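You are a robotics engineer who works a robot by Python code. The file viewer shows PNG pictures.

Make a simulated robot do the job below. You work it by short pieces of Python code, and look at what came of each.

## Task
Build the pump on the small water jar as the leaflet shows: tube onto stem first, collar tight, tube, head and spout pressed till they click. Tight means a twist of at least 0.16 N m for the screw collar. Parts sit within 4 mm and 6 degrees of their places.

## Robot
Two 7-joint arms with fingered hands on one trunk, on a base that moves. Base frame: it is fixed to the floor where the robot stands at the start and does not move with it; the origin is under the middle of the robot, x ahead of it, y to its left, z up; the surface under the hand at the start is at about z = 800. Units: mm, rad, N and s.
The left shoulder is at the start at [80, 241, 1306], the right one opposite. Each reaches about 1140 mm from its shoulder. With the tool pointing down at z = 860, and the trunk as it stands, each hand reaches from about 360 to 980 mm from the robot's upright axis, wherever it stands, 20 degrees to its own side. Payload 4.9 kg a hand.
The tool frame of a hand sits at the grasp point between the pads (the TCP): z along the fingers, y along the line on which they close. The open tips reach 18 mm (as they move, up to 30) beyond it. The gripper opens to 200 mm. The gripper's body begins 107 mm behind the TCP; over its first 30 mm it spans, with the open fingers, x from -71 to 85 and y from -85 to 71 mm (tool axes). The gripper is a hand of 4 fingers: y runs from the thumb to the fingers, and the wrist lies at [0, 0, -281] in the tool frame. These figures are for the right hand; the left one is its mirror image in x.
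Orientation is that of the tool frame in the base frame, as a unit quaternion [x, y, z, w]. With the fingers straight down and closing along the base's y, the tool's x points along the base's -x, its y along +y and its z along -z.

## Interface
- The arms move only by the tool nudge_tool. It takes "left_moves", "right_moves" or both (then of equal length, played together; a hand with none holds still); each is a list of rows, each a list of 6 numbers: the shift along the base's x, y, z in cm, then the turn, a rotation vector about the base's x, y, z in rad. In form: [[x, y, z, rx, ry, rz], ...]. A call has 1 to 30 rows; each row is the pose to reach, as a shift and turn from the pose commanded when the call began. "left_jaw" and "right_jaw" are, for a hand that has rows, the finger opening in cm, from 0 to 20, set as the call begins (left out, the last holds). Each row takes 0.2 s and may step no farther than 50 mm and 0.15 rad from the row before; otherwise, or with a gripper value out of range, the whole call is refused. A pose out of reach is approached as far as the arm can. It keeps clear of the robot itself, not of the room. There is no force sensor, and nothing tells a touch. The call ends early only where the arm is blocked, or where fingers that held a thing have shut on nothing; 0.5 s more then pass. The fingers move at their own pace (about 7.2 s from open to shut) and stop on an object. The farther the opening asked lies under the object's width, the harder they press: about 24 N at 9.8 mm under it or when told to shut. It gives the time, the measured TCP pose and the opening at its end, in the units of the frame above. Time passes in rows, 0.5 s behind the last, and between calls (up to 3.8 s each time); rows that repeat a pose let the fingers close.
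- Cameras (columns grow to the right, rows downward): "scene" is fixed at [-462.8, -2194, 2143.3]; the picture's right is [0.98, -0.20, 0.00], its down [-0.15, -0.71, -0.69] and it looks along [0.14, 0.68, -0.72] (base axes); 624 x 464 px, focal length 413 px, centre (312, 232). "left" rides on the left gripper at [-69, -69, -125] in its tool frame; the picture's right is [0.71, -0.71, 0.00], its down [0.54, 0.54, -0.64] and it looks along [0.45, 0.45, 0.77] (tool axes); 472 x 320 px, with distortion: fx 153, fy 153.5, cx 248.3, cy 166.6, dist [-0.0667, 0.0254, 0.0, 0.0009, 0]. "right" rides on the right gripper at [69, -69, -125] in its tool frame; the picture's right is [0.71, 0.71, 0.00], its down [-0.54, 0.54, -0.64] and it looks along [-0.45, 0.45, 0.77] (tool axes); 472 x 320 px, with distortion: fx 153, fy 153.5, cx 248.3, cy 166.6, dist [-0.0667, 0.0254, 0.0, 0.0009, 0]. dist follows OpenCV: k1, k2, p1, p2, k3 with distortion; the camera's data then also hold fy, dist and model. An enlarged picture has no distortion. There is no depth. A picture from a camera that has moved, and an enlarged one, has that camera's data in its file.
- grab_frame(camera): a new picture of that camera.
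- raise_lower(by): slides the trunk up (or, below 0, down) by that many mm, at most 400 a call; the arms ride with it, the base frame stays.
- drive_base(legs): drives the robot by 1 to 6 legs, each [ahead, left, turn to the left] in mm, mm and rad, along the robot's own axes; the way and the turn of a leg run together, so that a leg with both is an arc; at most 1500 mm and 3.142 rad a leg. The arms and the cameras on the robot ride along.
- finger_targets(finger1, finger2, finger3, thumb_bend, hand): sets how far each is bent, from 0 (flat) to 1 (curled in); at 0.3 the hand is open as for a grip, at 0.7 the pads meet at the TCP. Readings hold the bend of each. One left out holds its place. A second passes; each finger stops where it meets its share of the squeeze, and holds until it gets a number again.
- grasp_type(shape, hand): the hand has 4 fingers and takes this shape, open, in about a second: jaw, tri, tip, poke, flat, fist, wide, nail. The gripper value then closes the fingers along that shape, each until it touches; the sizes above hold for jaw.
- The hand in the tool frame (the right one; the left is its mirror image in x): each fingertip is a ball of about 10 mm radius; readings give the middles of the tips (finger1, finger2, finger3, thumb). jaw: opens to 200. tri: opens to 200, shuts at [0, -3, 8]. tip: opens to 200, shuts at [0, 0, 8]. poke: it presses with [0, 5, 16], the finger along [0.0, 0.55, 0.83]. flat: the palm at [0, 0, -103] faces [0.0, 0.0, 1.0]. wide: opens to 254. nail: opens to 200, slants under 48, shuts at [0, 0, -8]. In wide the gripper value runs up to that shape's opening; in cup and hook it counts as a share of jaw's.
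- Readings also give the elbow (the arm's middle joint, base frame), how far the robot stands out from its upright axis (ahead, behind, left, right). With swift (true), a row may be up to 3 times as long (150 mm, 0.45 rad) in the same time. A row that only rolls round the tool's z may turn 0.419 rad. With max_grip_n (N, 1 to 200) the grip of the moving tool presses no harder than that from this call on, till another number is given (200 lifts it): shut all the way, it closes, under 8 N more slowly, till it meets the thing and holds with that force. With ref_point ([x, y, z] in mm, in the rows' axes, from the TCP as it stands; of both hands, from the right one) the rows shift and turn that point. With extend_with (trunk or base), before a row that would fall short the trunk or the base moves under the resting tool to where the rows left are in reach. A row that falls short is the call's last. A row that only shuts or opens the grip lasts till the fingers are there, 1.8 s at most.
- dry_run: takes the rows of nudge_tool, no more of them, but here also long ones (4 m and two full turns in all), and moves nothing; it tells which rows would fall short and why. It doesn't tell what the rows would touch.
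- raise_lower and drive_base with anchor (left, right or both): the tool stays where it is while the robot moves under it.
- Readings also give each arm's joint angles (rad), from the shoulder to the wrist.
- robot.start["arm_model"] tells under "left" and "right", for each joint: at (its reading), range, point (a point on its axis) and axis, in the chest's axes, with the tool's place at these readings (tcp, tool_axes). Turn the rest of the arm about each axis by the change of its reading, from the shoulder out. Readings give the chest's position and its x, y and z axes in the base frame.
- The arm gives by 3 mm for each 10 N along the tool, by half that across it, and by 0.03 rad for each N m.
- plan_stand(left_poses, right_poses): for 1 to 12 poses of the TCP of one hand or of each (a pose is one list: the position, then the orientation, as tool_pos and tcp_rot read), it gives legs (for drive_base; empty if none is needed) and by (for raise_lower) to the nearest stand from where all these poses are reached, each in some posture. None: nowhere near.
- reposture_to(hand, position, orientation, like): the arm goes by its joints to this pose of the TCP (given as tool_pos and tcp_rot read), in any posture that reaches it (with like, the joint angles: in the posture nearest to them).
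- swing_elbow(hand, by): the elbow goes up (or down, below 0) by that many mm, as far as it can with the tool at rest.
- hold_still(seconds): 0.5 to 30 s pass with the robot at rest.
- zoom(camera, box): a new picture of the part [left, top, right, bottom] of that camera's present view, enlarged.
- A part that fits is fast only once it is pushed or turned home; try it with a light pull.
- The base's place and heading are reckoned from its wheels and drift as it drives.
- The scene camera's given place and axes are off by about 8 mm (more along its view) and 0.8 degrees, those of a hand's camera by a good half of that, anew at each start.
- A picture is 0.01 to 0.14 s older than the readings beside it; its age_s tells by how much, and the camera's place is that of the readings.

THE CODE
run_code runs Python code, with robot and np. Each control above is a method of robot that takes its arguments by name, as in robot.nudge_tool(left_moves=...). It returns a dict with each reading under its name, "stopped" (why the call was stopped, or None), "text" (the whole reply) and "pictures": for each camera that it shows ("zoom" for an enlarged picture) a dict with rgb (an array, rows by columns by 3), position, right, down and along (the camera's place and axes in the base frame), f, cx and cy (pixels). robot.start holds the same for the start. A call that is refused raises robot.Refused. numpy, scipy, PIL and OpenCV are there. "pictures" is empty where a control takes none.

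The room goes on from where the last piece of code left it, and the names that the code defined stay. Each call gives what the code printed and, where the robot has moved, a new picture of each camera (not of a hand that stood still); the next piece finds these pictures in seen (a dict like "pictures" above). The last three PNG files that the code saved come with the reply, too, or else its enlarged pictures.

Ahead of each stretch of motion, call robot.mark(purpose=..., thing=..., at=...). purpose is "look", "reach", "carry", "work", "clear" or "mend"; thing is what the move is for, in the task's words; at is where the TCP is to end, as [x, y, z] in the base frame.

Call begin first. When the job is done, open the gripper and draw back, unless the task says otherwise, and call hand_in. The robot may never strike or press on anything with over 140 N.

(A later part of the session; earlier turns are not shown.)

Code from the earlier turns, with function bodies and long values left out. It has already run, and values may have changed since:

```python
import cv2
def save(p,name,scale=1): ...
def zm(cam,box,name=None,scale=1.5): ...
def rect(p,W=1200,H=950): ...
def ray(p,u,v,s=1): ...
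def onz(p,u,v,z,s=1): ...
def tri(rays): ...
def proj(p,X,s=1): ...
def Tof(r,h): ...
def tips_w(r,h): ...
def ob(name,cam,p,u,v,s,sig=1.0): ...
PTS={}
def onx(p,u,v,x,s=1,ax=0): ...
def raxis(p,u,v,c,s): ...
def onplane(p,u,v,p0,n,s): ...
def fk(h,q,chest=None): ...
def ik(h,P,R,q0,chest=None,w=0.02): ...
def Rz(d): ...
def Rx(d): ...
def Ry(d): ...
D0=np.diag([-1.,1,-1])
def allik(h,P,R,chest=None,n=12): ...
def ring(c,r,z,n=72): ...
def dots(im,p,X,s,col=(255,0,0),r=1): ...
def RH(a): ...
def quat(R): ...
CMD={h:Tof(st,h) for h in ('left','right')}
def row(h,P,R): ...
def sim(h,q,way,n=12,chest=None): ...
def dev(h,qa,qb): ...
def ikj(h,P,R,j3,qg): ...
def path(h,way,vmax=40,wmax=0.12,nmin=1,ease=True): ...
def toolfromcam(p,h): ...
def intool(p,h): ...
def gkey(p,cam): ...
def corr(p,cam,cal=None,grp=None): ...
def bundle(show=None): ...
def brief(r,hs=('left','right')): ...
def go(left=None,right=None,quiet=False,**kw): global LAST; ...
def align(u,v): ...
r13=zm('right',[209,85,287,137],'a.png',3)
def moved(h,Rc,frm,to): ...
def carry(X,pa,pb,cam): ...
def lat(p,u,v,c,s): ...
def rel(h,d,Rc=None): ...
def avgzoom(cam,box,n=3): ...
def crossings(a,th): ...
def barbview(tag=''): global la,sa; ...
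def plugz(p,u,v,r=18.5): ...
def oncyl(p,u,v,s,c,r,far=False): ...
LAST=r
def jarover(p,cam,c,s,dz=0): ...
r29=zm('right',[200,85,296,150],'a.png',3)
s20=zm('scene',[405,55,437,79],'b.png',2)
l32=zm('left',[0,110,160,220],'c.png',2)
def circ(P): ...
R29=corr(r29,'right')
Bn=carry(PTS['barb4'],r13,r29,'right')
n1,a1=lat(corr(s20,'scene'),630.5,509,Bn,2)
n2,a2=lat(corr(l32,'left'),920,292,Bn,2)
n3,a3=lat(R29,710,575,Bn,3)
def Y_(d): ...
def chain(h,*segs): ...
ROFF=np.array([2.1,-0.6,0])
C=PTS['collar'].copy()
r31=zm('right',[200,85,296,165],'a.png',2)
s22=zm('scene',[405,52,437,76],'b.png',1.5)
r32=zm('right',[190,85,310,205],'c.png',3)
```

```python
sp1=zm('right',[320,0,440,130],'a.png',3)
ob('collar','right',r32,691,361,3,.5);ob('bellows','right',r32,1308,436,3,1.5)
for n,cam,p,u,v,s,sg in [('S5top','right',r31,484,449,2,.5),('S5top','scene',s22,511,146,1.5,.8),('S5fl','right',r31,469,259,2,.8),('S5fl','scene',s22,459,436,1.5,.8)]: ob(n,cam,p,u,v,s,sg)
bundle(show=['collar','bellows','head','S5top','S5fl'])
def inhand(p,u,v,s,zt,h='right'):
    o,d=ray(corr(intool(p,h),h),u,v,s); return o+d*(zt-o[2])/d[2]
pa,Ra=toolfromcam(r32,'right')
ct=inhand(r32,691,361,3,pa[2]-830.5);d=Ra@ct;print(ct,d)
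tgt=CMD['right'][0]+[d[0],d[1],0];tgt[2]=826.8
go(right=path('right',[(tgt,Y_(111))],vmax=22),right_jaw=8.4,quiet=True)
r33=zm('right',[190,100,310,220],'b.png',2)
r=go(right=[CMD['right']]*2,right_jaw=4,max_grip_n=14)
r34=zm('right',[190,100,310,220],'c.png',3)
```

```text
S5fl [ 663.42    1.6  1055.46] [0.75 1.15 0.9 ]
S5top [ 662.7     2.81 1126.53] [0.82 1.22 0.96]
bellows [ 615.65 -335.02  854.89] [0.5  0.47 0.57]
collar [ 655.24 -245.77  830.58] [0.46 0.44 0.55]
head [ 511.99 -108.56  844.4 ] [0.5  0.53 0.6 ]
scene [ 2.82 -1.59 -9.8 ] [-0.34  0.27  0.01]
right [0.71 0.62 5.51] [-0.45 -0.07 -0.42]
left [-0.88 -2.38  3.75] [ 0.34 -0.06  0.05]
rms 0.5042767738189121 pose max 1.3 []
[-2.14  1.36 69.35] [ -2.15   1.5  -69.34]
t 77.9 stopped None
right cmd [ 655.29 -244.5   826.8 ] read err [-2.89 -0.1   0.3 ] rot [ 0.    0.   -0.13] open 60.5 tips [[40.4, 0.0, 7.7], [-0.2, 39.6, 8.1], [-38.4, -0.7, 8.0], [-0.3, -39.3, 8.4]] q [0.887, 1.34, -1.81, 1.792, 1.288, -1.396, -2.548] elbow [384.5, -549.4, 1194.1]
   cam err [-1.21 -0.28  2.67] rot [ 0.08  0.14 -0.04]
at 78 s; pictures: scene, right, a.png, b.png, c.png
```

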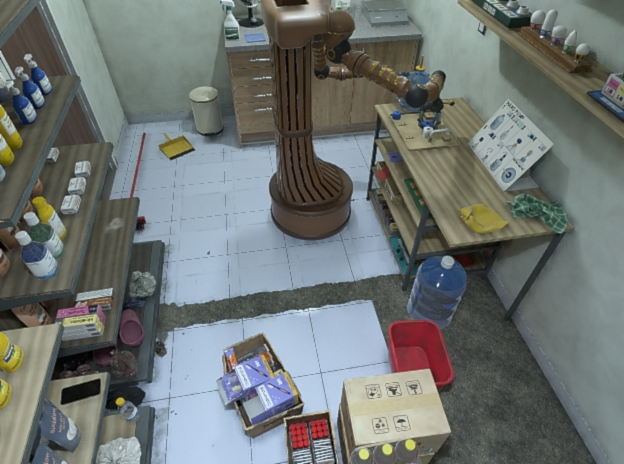

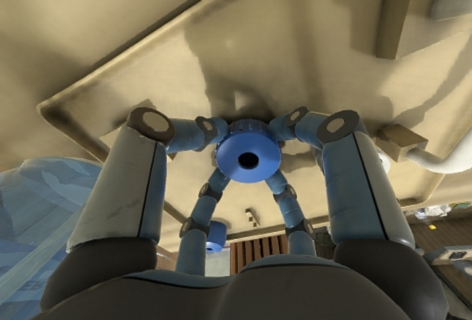

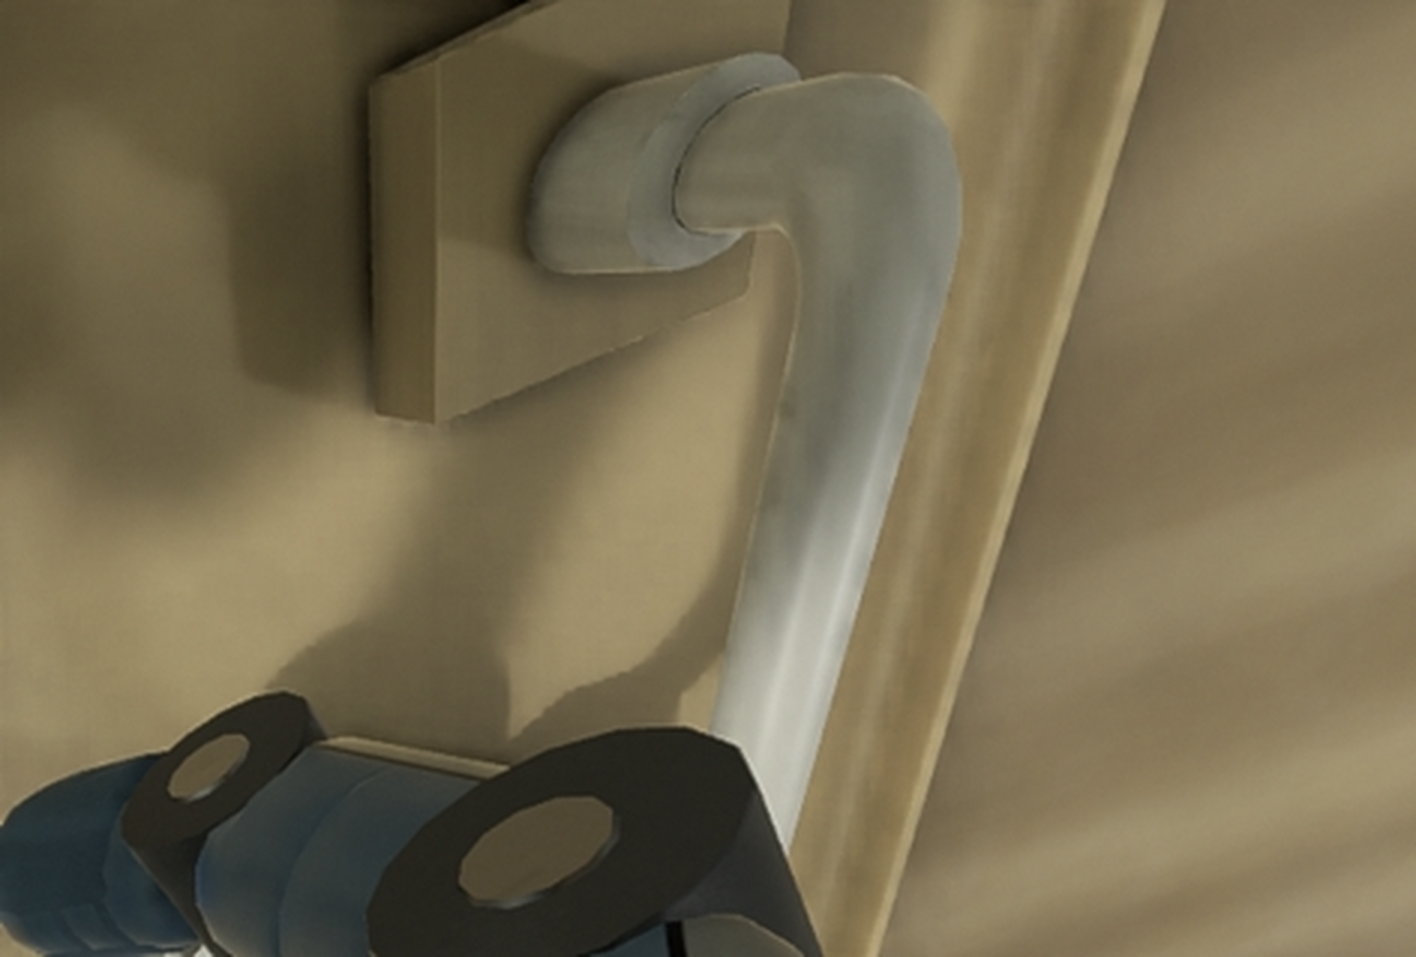

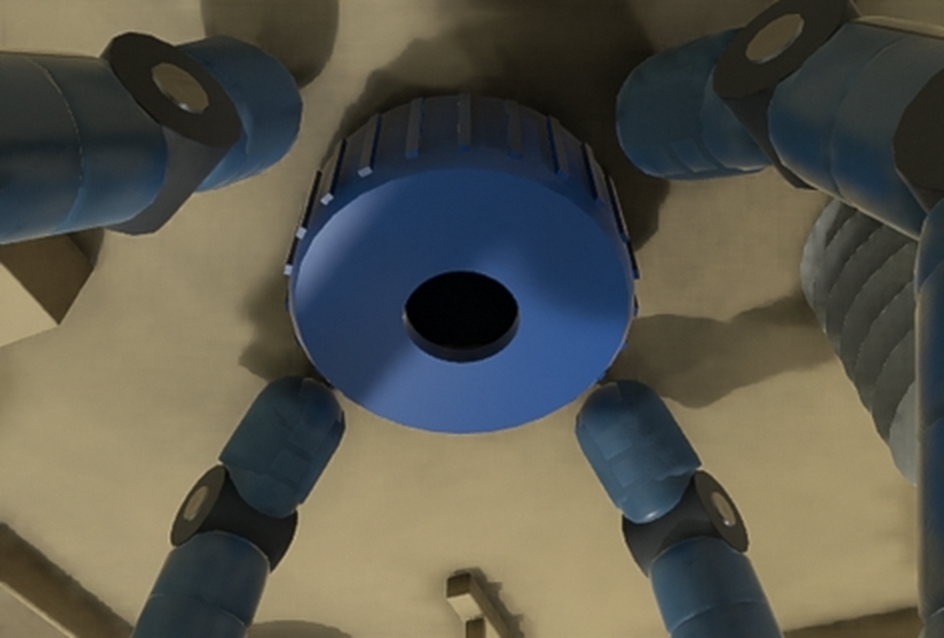

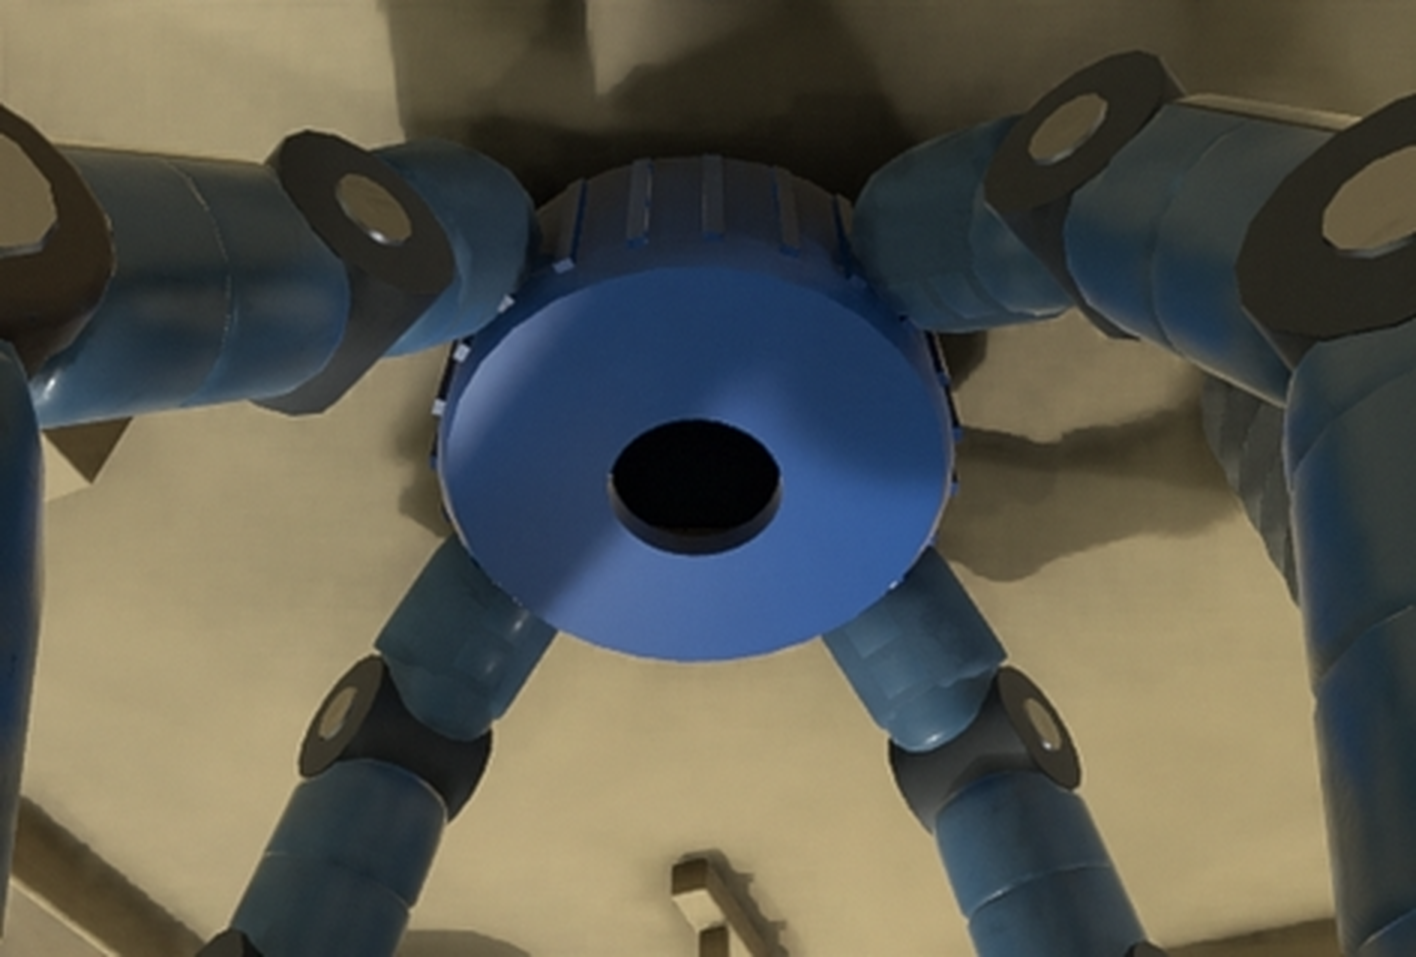

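```python
ct=inhand(r34,695,490,3,-2.0);print(ct)
YAW0=138
S5=PTS['S5top'].copy()
hov=np.r_[S5[:2]+[0.3,-0.5],1162]+[1.8,0,0]-np.r_[(Y_(YAW0)@ct)[:2],0]
robot.mark(purpose='carry',thing='collar',at=[665,2,1062])
r=go(right=path('right',[([656,-235,930],Y_(114)),([660,-170,1100],Y_(124)),([663,-80,1172],Y_(132)),(hov+[0,0,6],Y_(YAW0)),(hov,Y_(YAW0))],vmax=34))
r35=zm('right',[190,80,310,200],'a.png',3)
s23=zm('scene',[405,48,437,72],'b.png',1.5)
l33=zm('left',[0,110,160,220],'c.png',2)
print(LAST['left_opening'],LAST['left_tool_pos'])
```

```text
[-0.42  1.17 -2.  ]
t 82.5 stopped None
right cmd [ 665.89    2.89 1162.  ] read err [-2.49  1.01  0.7 ] rot [ 0.07 -0.15  0.06] open 60.7 tips [[40.4, 0.0, 7.7], [-0.2, 39.6, 8.1], [-38.4, -0.7, 8.0], [-0.3, -39.3, 8.4]] q [0.401, 1.721, -1.41, 1.658, 1.733, -1.712, -2.698] elbow [502.8, -376.0, 1379.1]
   cam err [-2.8   0.01  1.64] rot [ 0.08  0.03 -0.02]
198.6 [662.0, 10.1, 915.3]
at 83 s; pictures: scene, right, a.png, b.png, c.png
```

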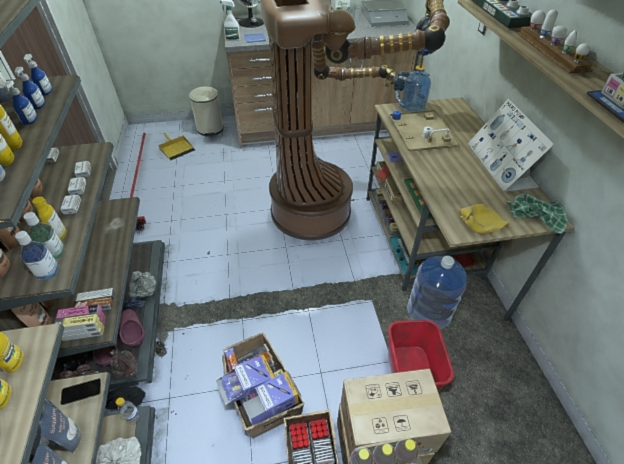

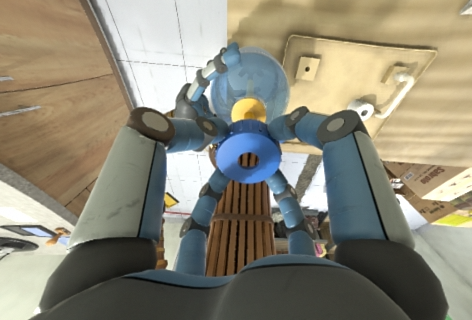

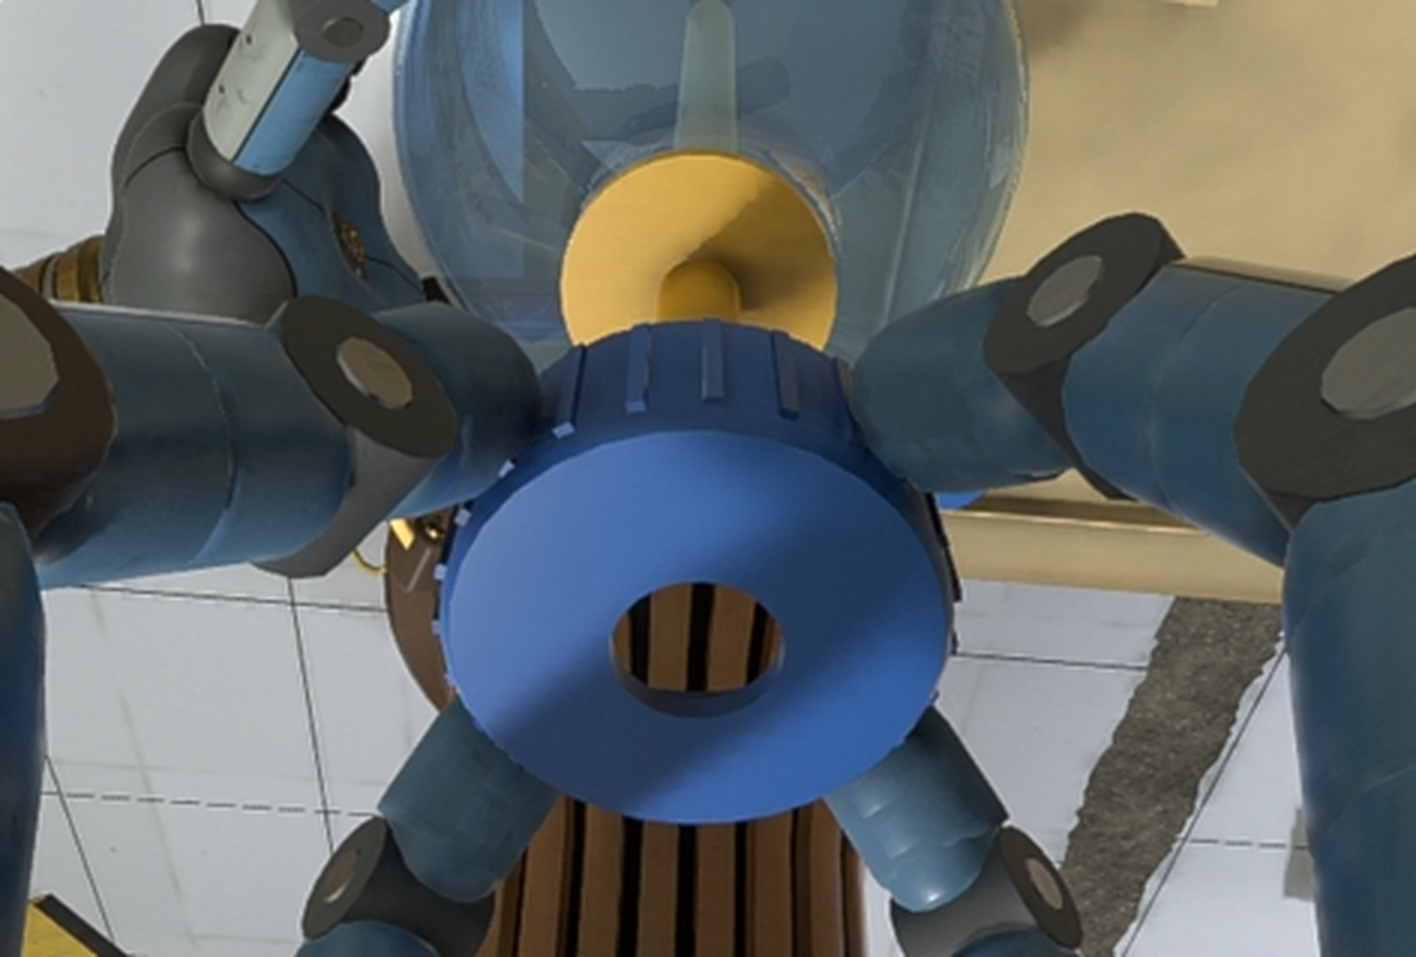

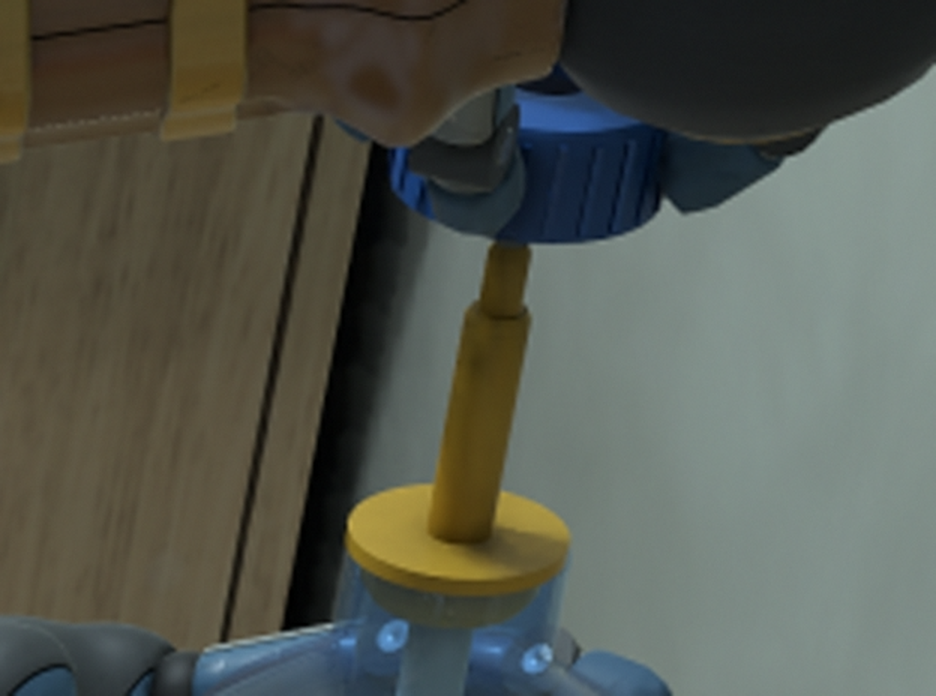

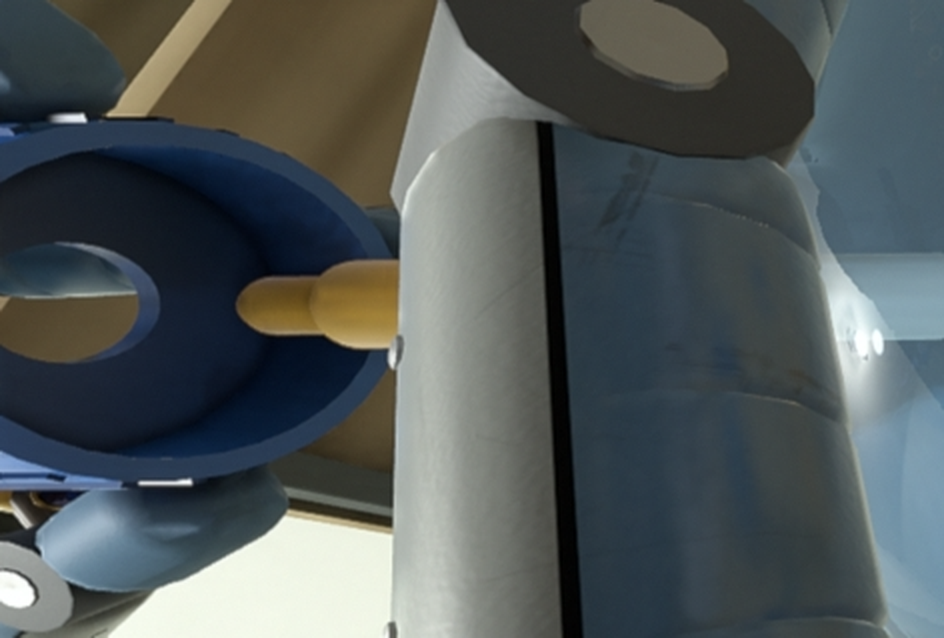

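```python
def reloff(items,c):
    N=[];b=[]
    for p,cam,s,mov,fix in items:
        P=corr(p,cam);n,a=lat(P,*mov,c,s);_,a2=lat(P,*fix,c,s);N.append(n);b.append(a-a2)
    N=np.array(N);b=np.array(b);x=np.linalg.lstsq(N,b,rcond=None)[0];print('lateral',b,'-> offset',x,'resid',N@x-b);return x
o=reloff([(l33,'left',2,(150,301),(268,305.5)),(s23,'scene',1.5,(525,186),(510,250)),(r35,'right',3,(698,652),(698,296))],S5)
d=np.r_[-o+[0,-0.6],0]
r=go(right=[rel('right',d*min(1,(i+1)/2)+[0,0,-z]) for i,z in enumerate((5,14,26,38,48,57,65,72,77))])
r36=zm('right',[190,90,310,215],'a.png',3)
s24=zm('scene',[405,56,437,80],'b.png',2)
l34=zm('left',[0,110,160,220],'c.png',2)
```

```text
lateral [ 0.97  0.54 -0.56] -> offset [ 0.01 -0.84] resid [-0.24 -0.15 -0.28]
t 84.8 stopped None
right cmd [ 665.88    3.13 1085.  ] read err [-2.58  0.27 -0.2 ] rot [0.   0.   0.06] open 60.7 tips [[40.4, 0.0, 7.7], [-0.2, 39.6, 8.1], [-38.4, -0.7, 8.0], [-0.3, -39.3, 8.4]] q [0.41, 1.627, -1.491, 1.698, 1.634, -1.642, -2.686] elbow [506.1, -383.2, 1335.1]
   cam err [-1.18  0.81  0.33] rot [ 0.08  0.02 -0.04]
at 85 s; pictures: scene, right, a.png, b.png, c.png
```

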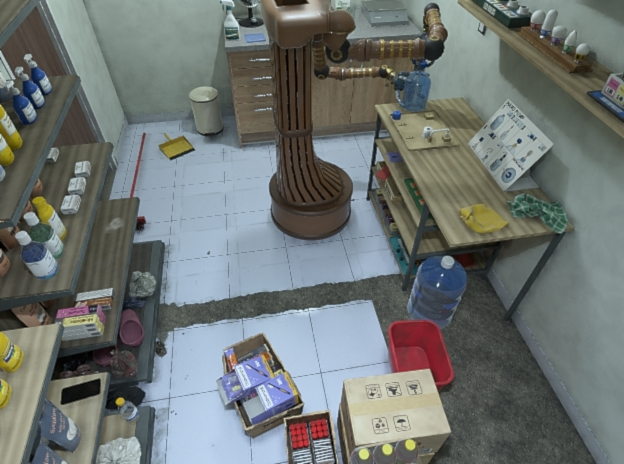

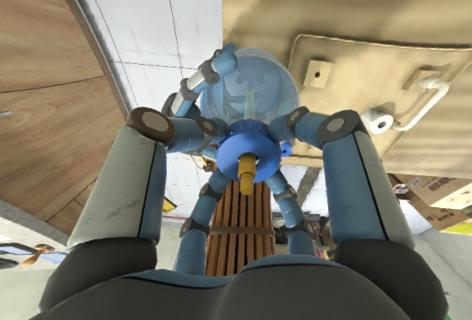

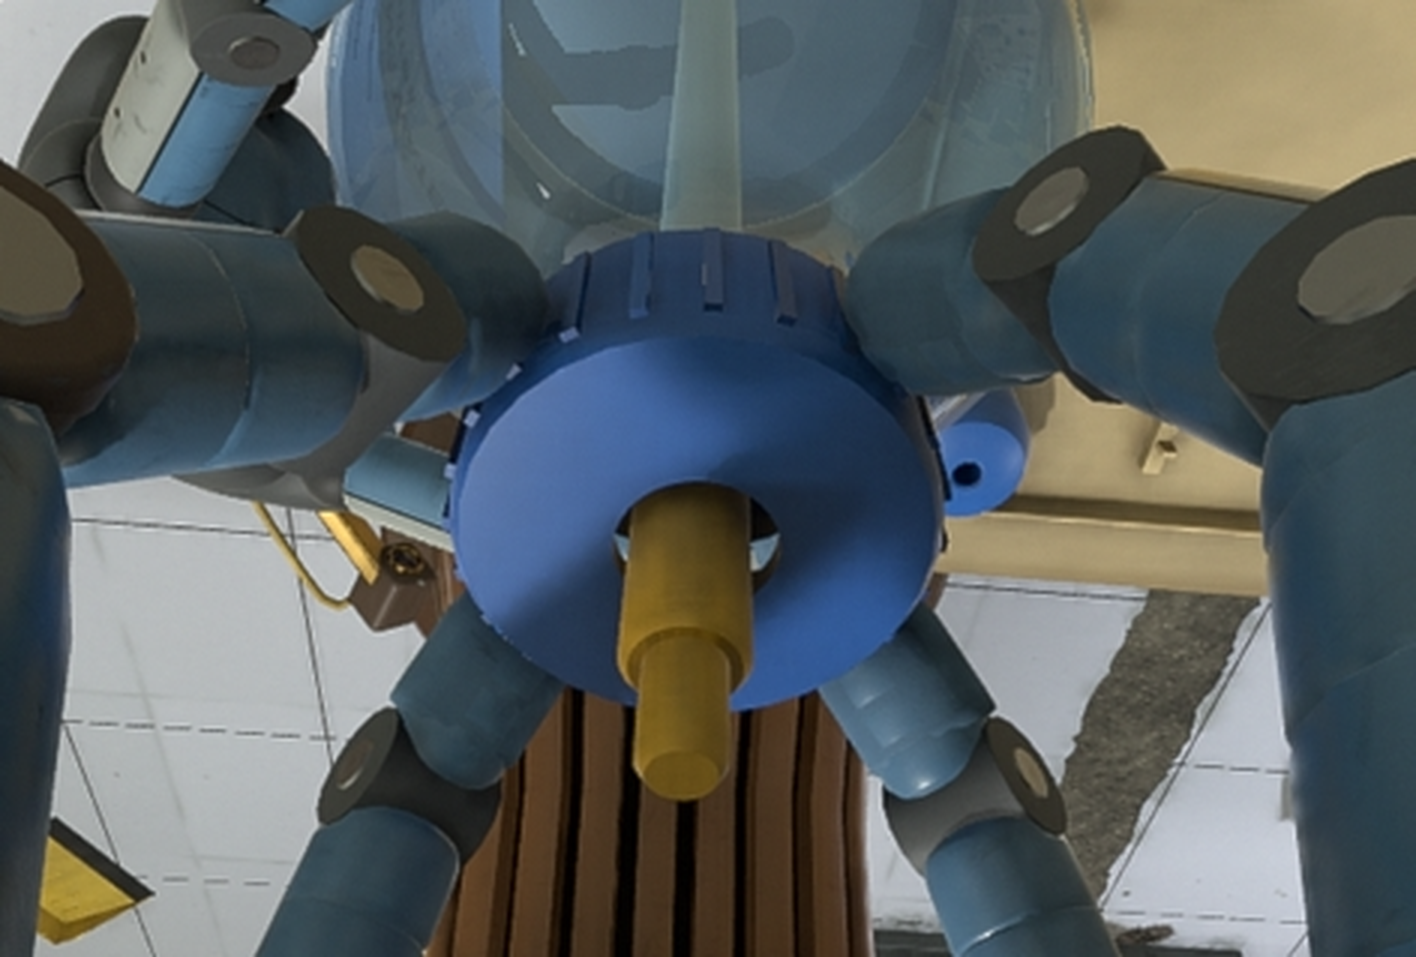

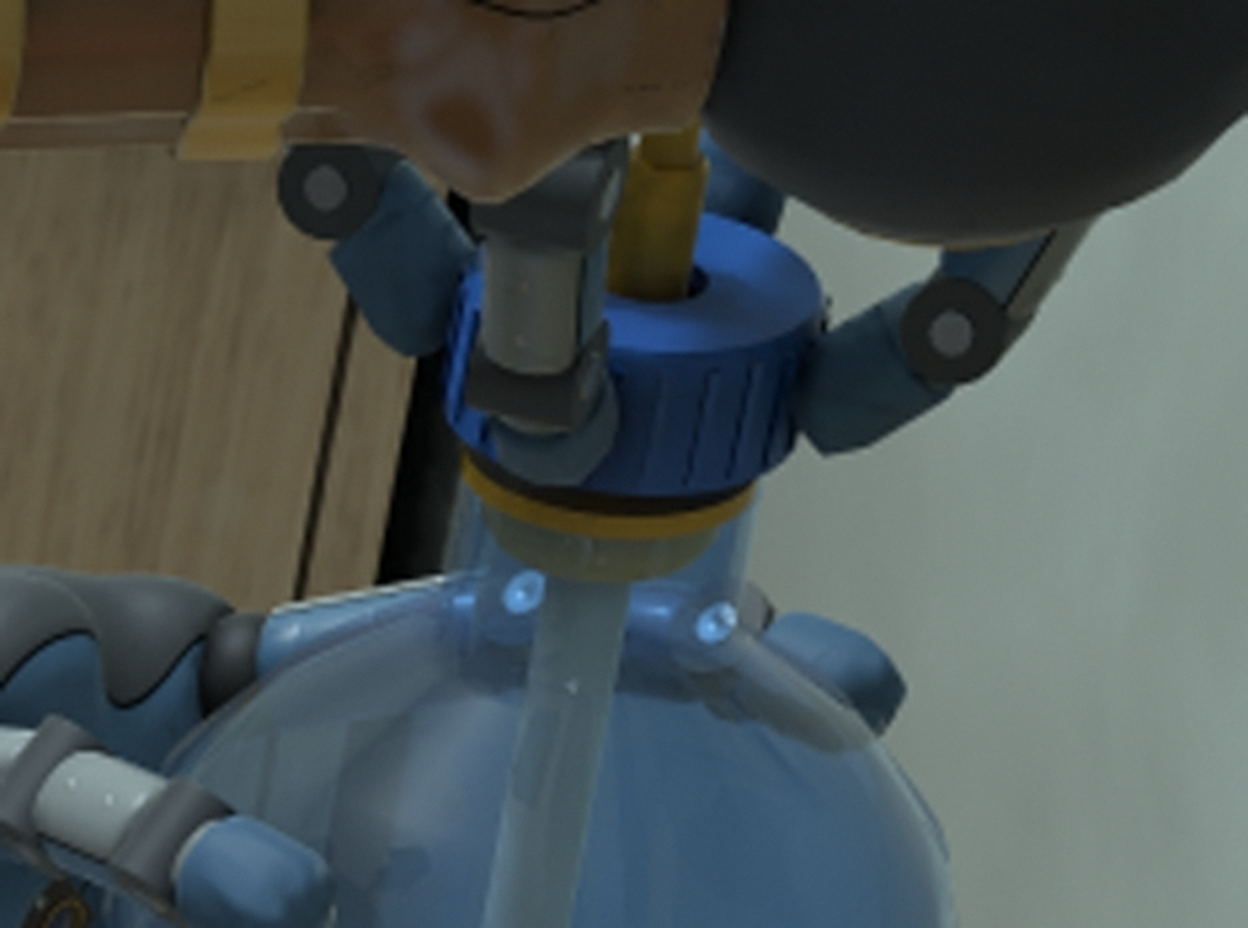

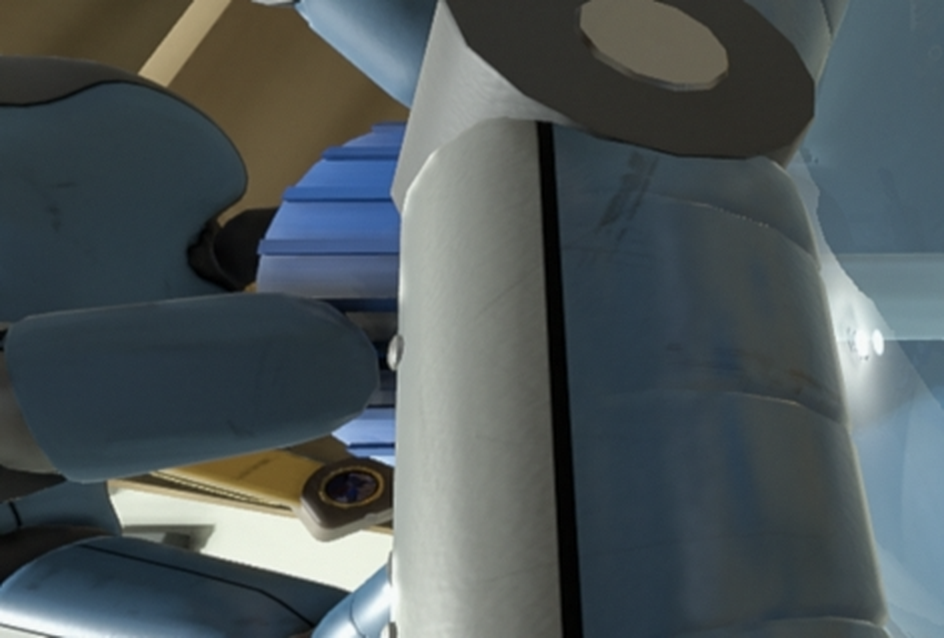

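```python
r=go(right=[rel('right',[0,0,-z]) for z in (3,7,11,14,16.5,18.5)])
r37=zm('right',[190,90,310,215],'a.png',3)
s25=zm('scene',[405,56,437,80],'b.png',2)
print(LAST['chest axes'])
```

```text
t 86.5 stopped None
right cmd [ 665.88    3.13 1066.5 ] read err [-1.48  1.17  5.4 ] rot [-0.31 -0.49 -0.09] open 62.0 tips [[39.5, -0.4, 6.6], [-0.2, 40.4, 7.5], [-38.4, -0.7, 8.0], [-0.3, -39.3, 8.4]] q [0.41, 1.623, -1.515, 1.705, 1.618, -1.62, -2.681] elbow [505.4, -379.4, 1331.4]
   cam err [-2.04 -0.53  5.44] rot [-0.29 -0.41  0.03]
[[1.0, -0.0002, -0.0034], [0.0002, 1.0, -0.0002], [0.0034, 0.0002, 1.0]]
at 87 s; pictures: scene, right, a.png, b.png
```

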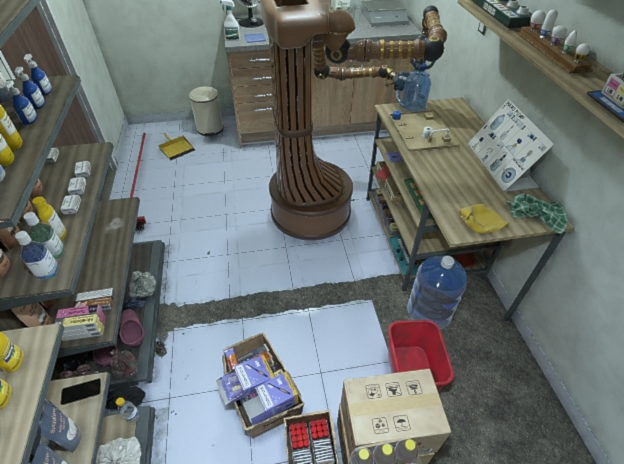

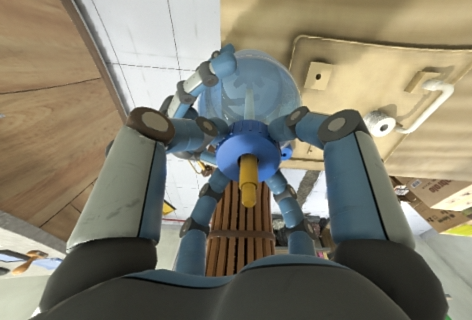

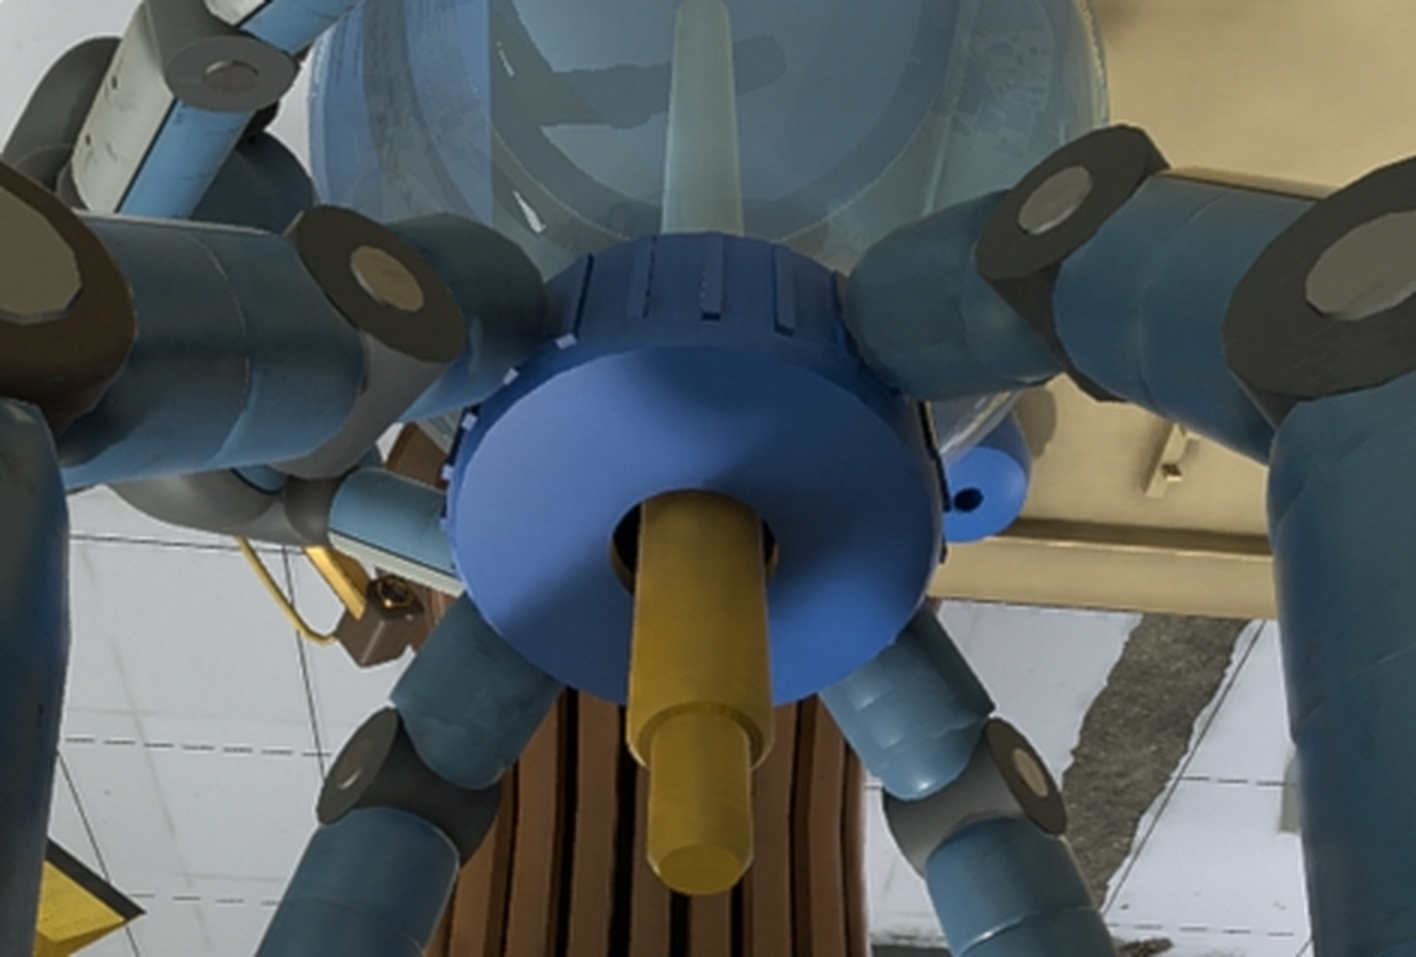

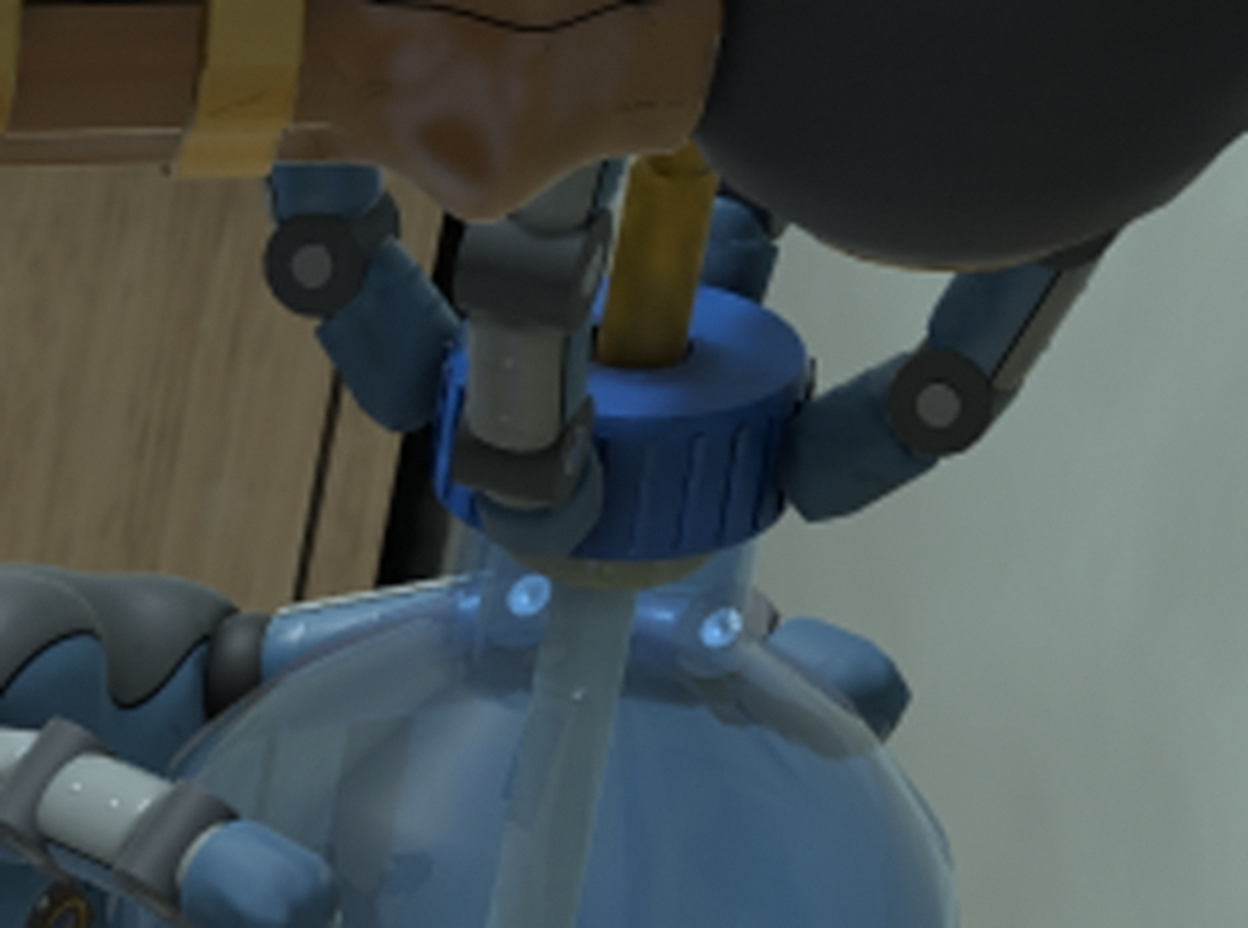

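```python
r=go(right=[rel('right',d) for d in ([0.2,-0.2,2.5],[0.5,-0.5,4],[0.9,-0.9,4],[1.2,-1.2,3.5],[1.2,-1.2,2.5])])
r38=zm('right',[190,90,310,215],'a.png',3)
s26=zm('scene',[405,56,437,80],'b.png',2)
print(LAST['chest axes'])
```

```text
t 88.0 stopped None
right cmd [ 667.08    1.93 1069.  ] read err [-2.48  0.07  3.  ] rot [-0.19 -0.17 -0.09] open 61.9 tips [[39.5, -0.4, 6.6], [-0.2, 40.4, 7.5], [-38.4, -0.7, 8.0], [-0.3, -39.3, 8.4]] q [0.412, 1.621, -1.511, 1.7, 1.623, -1.623, -2.688] elbow [502.9, -382.9, 1332.0]
   cam err [-0.08  0.28  3.11] rot [-0.12 -0.12 -0.1 ]
[[1.0, -0.0001, -0.0036], [0.0001, 1.0, -0.0003], [0.0036, 0.0003, 1.0]]
at 88 s; pictures: scene, a.png, b.png
```

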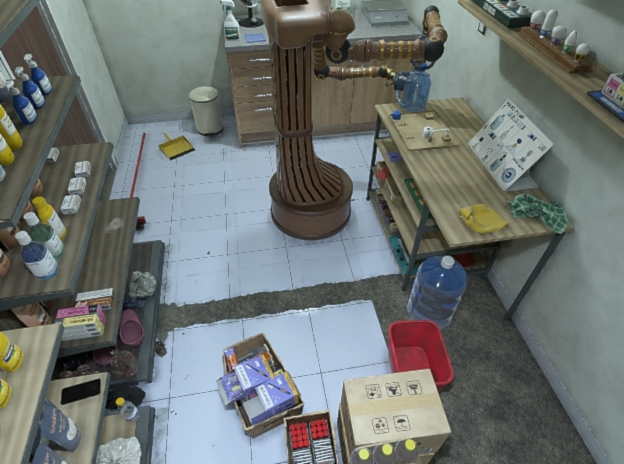

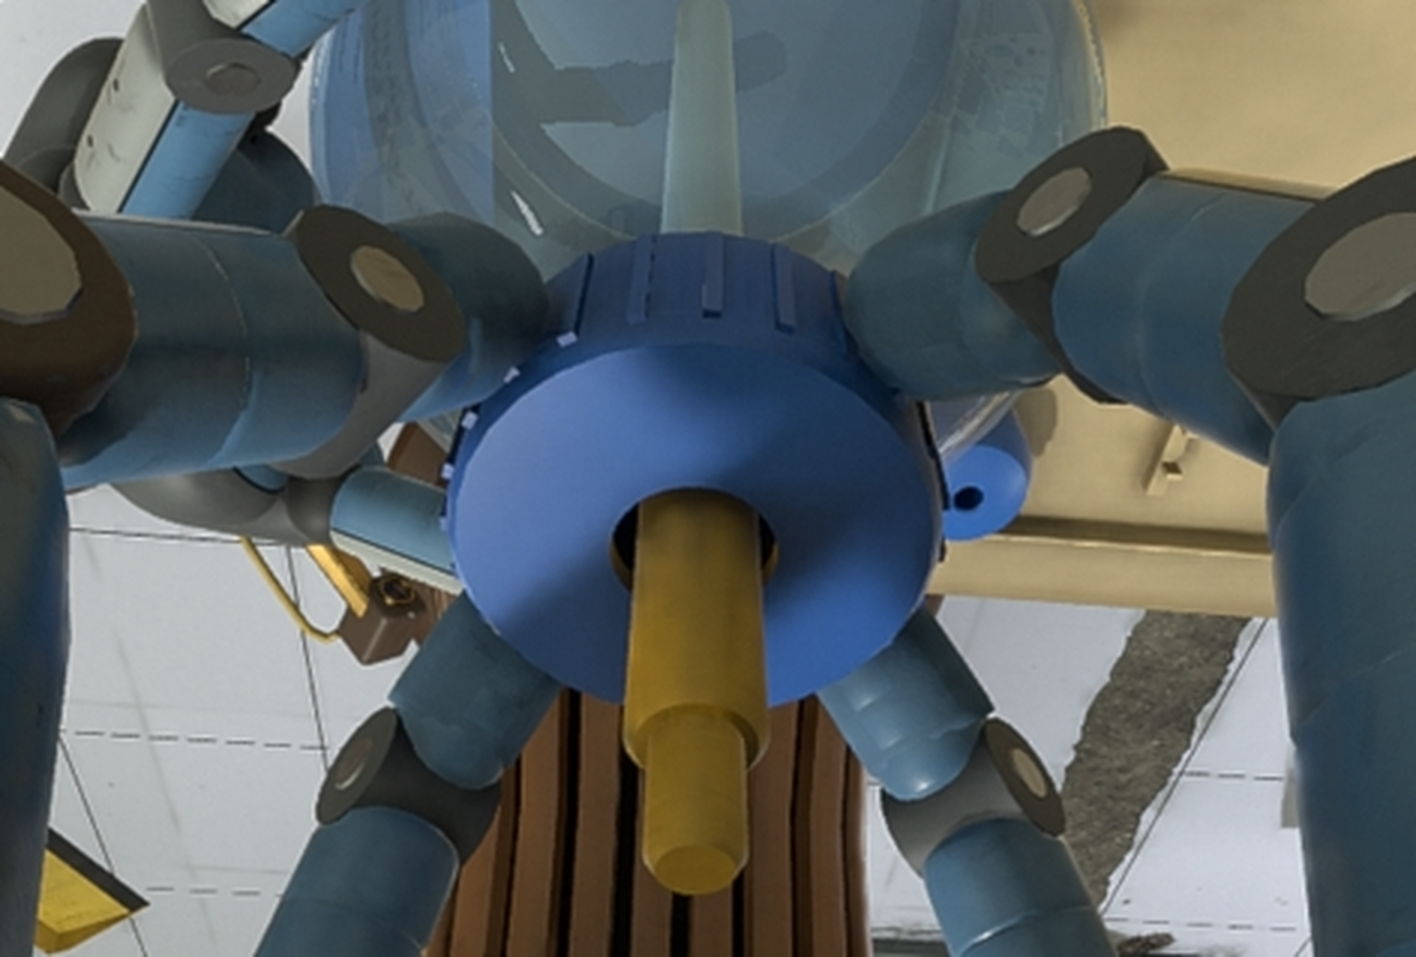

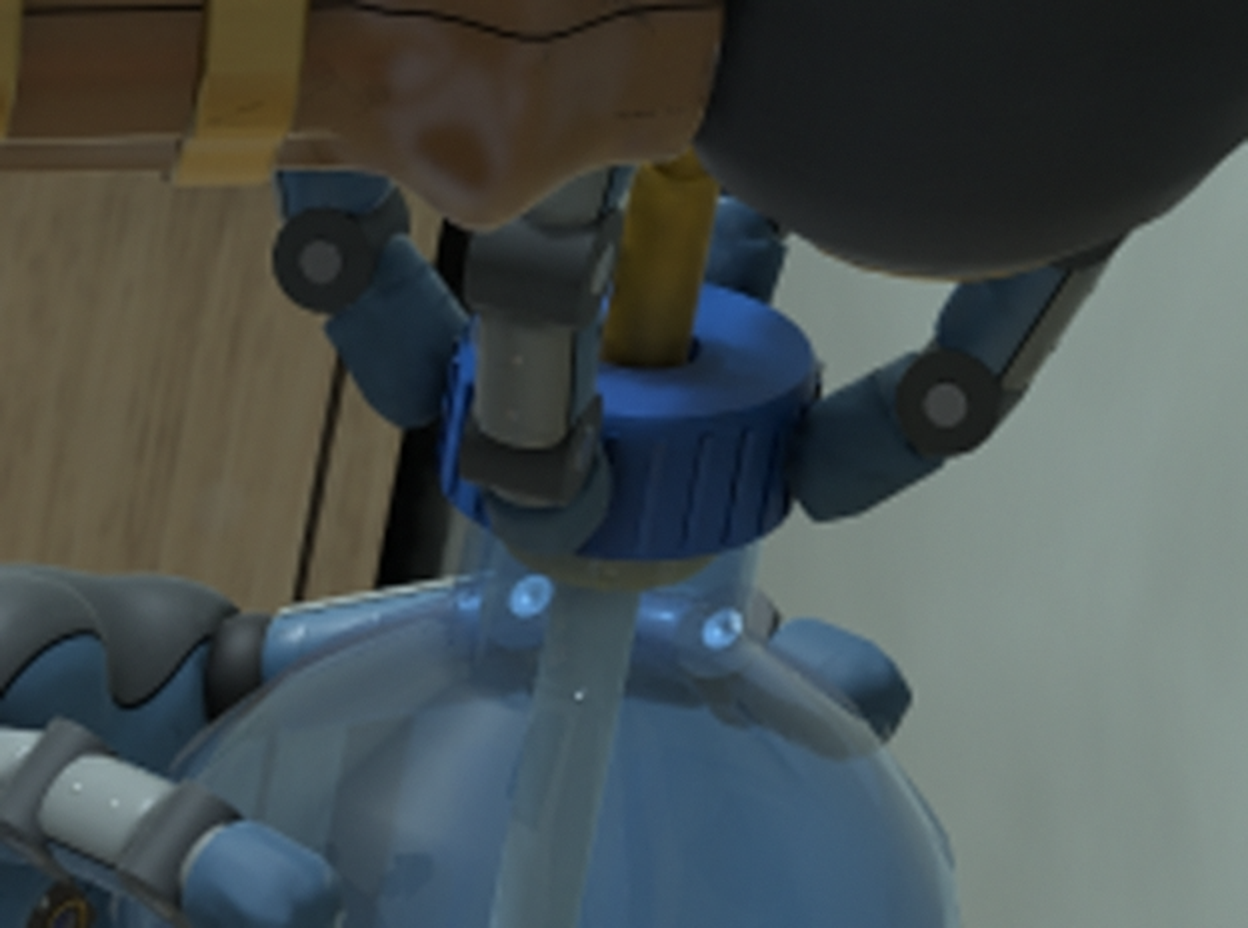

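```python
ct=inhand(r38,694.5,556,3,-3.0);ct[2]=0;print(ct)
YAW=YAW0
def spin(dyaw,n,dz=0,dxy=(0,0)):
    global YAW
    p,R=CMD['right'];c=p+R@ct;out=[]
    w=np.ones(n)
    if n>=4: w[0]=w[-1]=0.5
    for t in np.cumsum(w)/w.sum():
        Rn=Y_(YAW+dyaw*t);out.append((c+np.r_[dxy,dz]*t-Rn@ct,Rn))
    YAW+=dyaw
    return out
def spinroll(dyaw,n,dz=0):
    return spin(dyaw,n,dz)
def cview(s=2):
    global rc,sc
    rc=zm('right',[190,90,310,225]);sc=zm('scene',[405,56,437,80])
    a=cv2.resize(rc['rgb'],None,fx=3,fy=3,interpolation=cv2.INTER_CUBIC)[:928,300:1100];b=cv2.resize(sc['rgb'],None,fx=2,fy=2,interpolation=cv2.INTER_CUBIC)[:,300:1000]
    save(np.hstack([a,b]),'a.png');print(LAST['chest axes'],'left',LAST['left_tool_pos'],LAST['left_tcp_rot'])
robot.mark(purpose='work',thing='screw collar',at=[667,2,1058])
r=go(right=spin(-40,6,dz=-0.5,dxy=(0.5,-0.5)))
cview()
```

```text
[-0.9   1.45  0.  ]
t 89.7 stopped None
right cmd [ 667.5     0.27 1068.5 ] read err [-1.8   0.63  0.2 ] rot [-0.1   0.24  0.03] open 61.9 tips [[39.5, -0.4, 6.6], [-0.2, 40.4, 7.5], [-38.4, -0.7, 8.0], [-0.3, -39.3, 8.4]] q [0.417, 1.628, -1.524, 1.698, 1.635, -1.609, -1.998] elbow [503.6, -382.6, 1333.4]
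   cam err [-0.76  0.31  0.64] rot [ 0.06  0.2  -0.02]
[[1.0, 0.0, -0.0039], [0.0, 1.0, -0.0005], [0.0039, 0.0005, 1.0]] left [662.0, 9.8, 915.1] [0.588, 0.405, -0.13, 0.688]
at 90 s; pictures: scene, right, a.png
```

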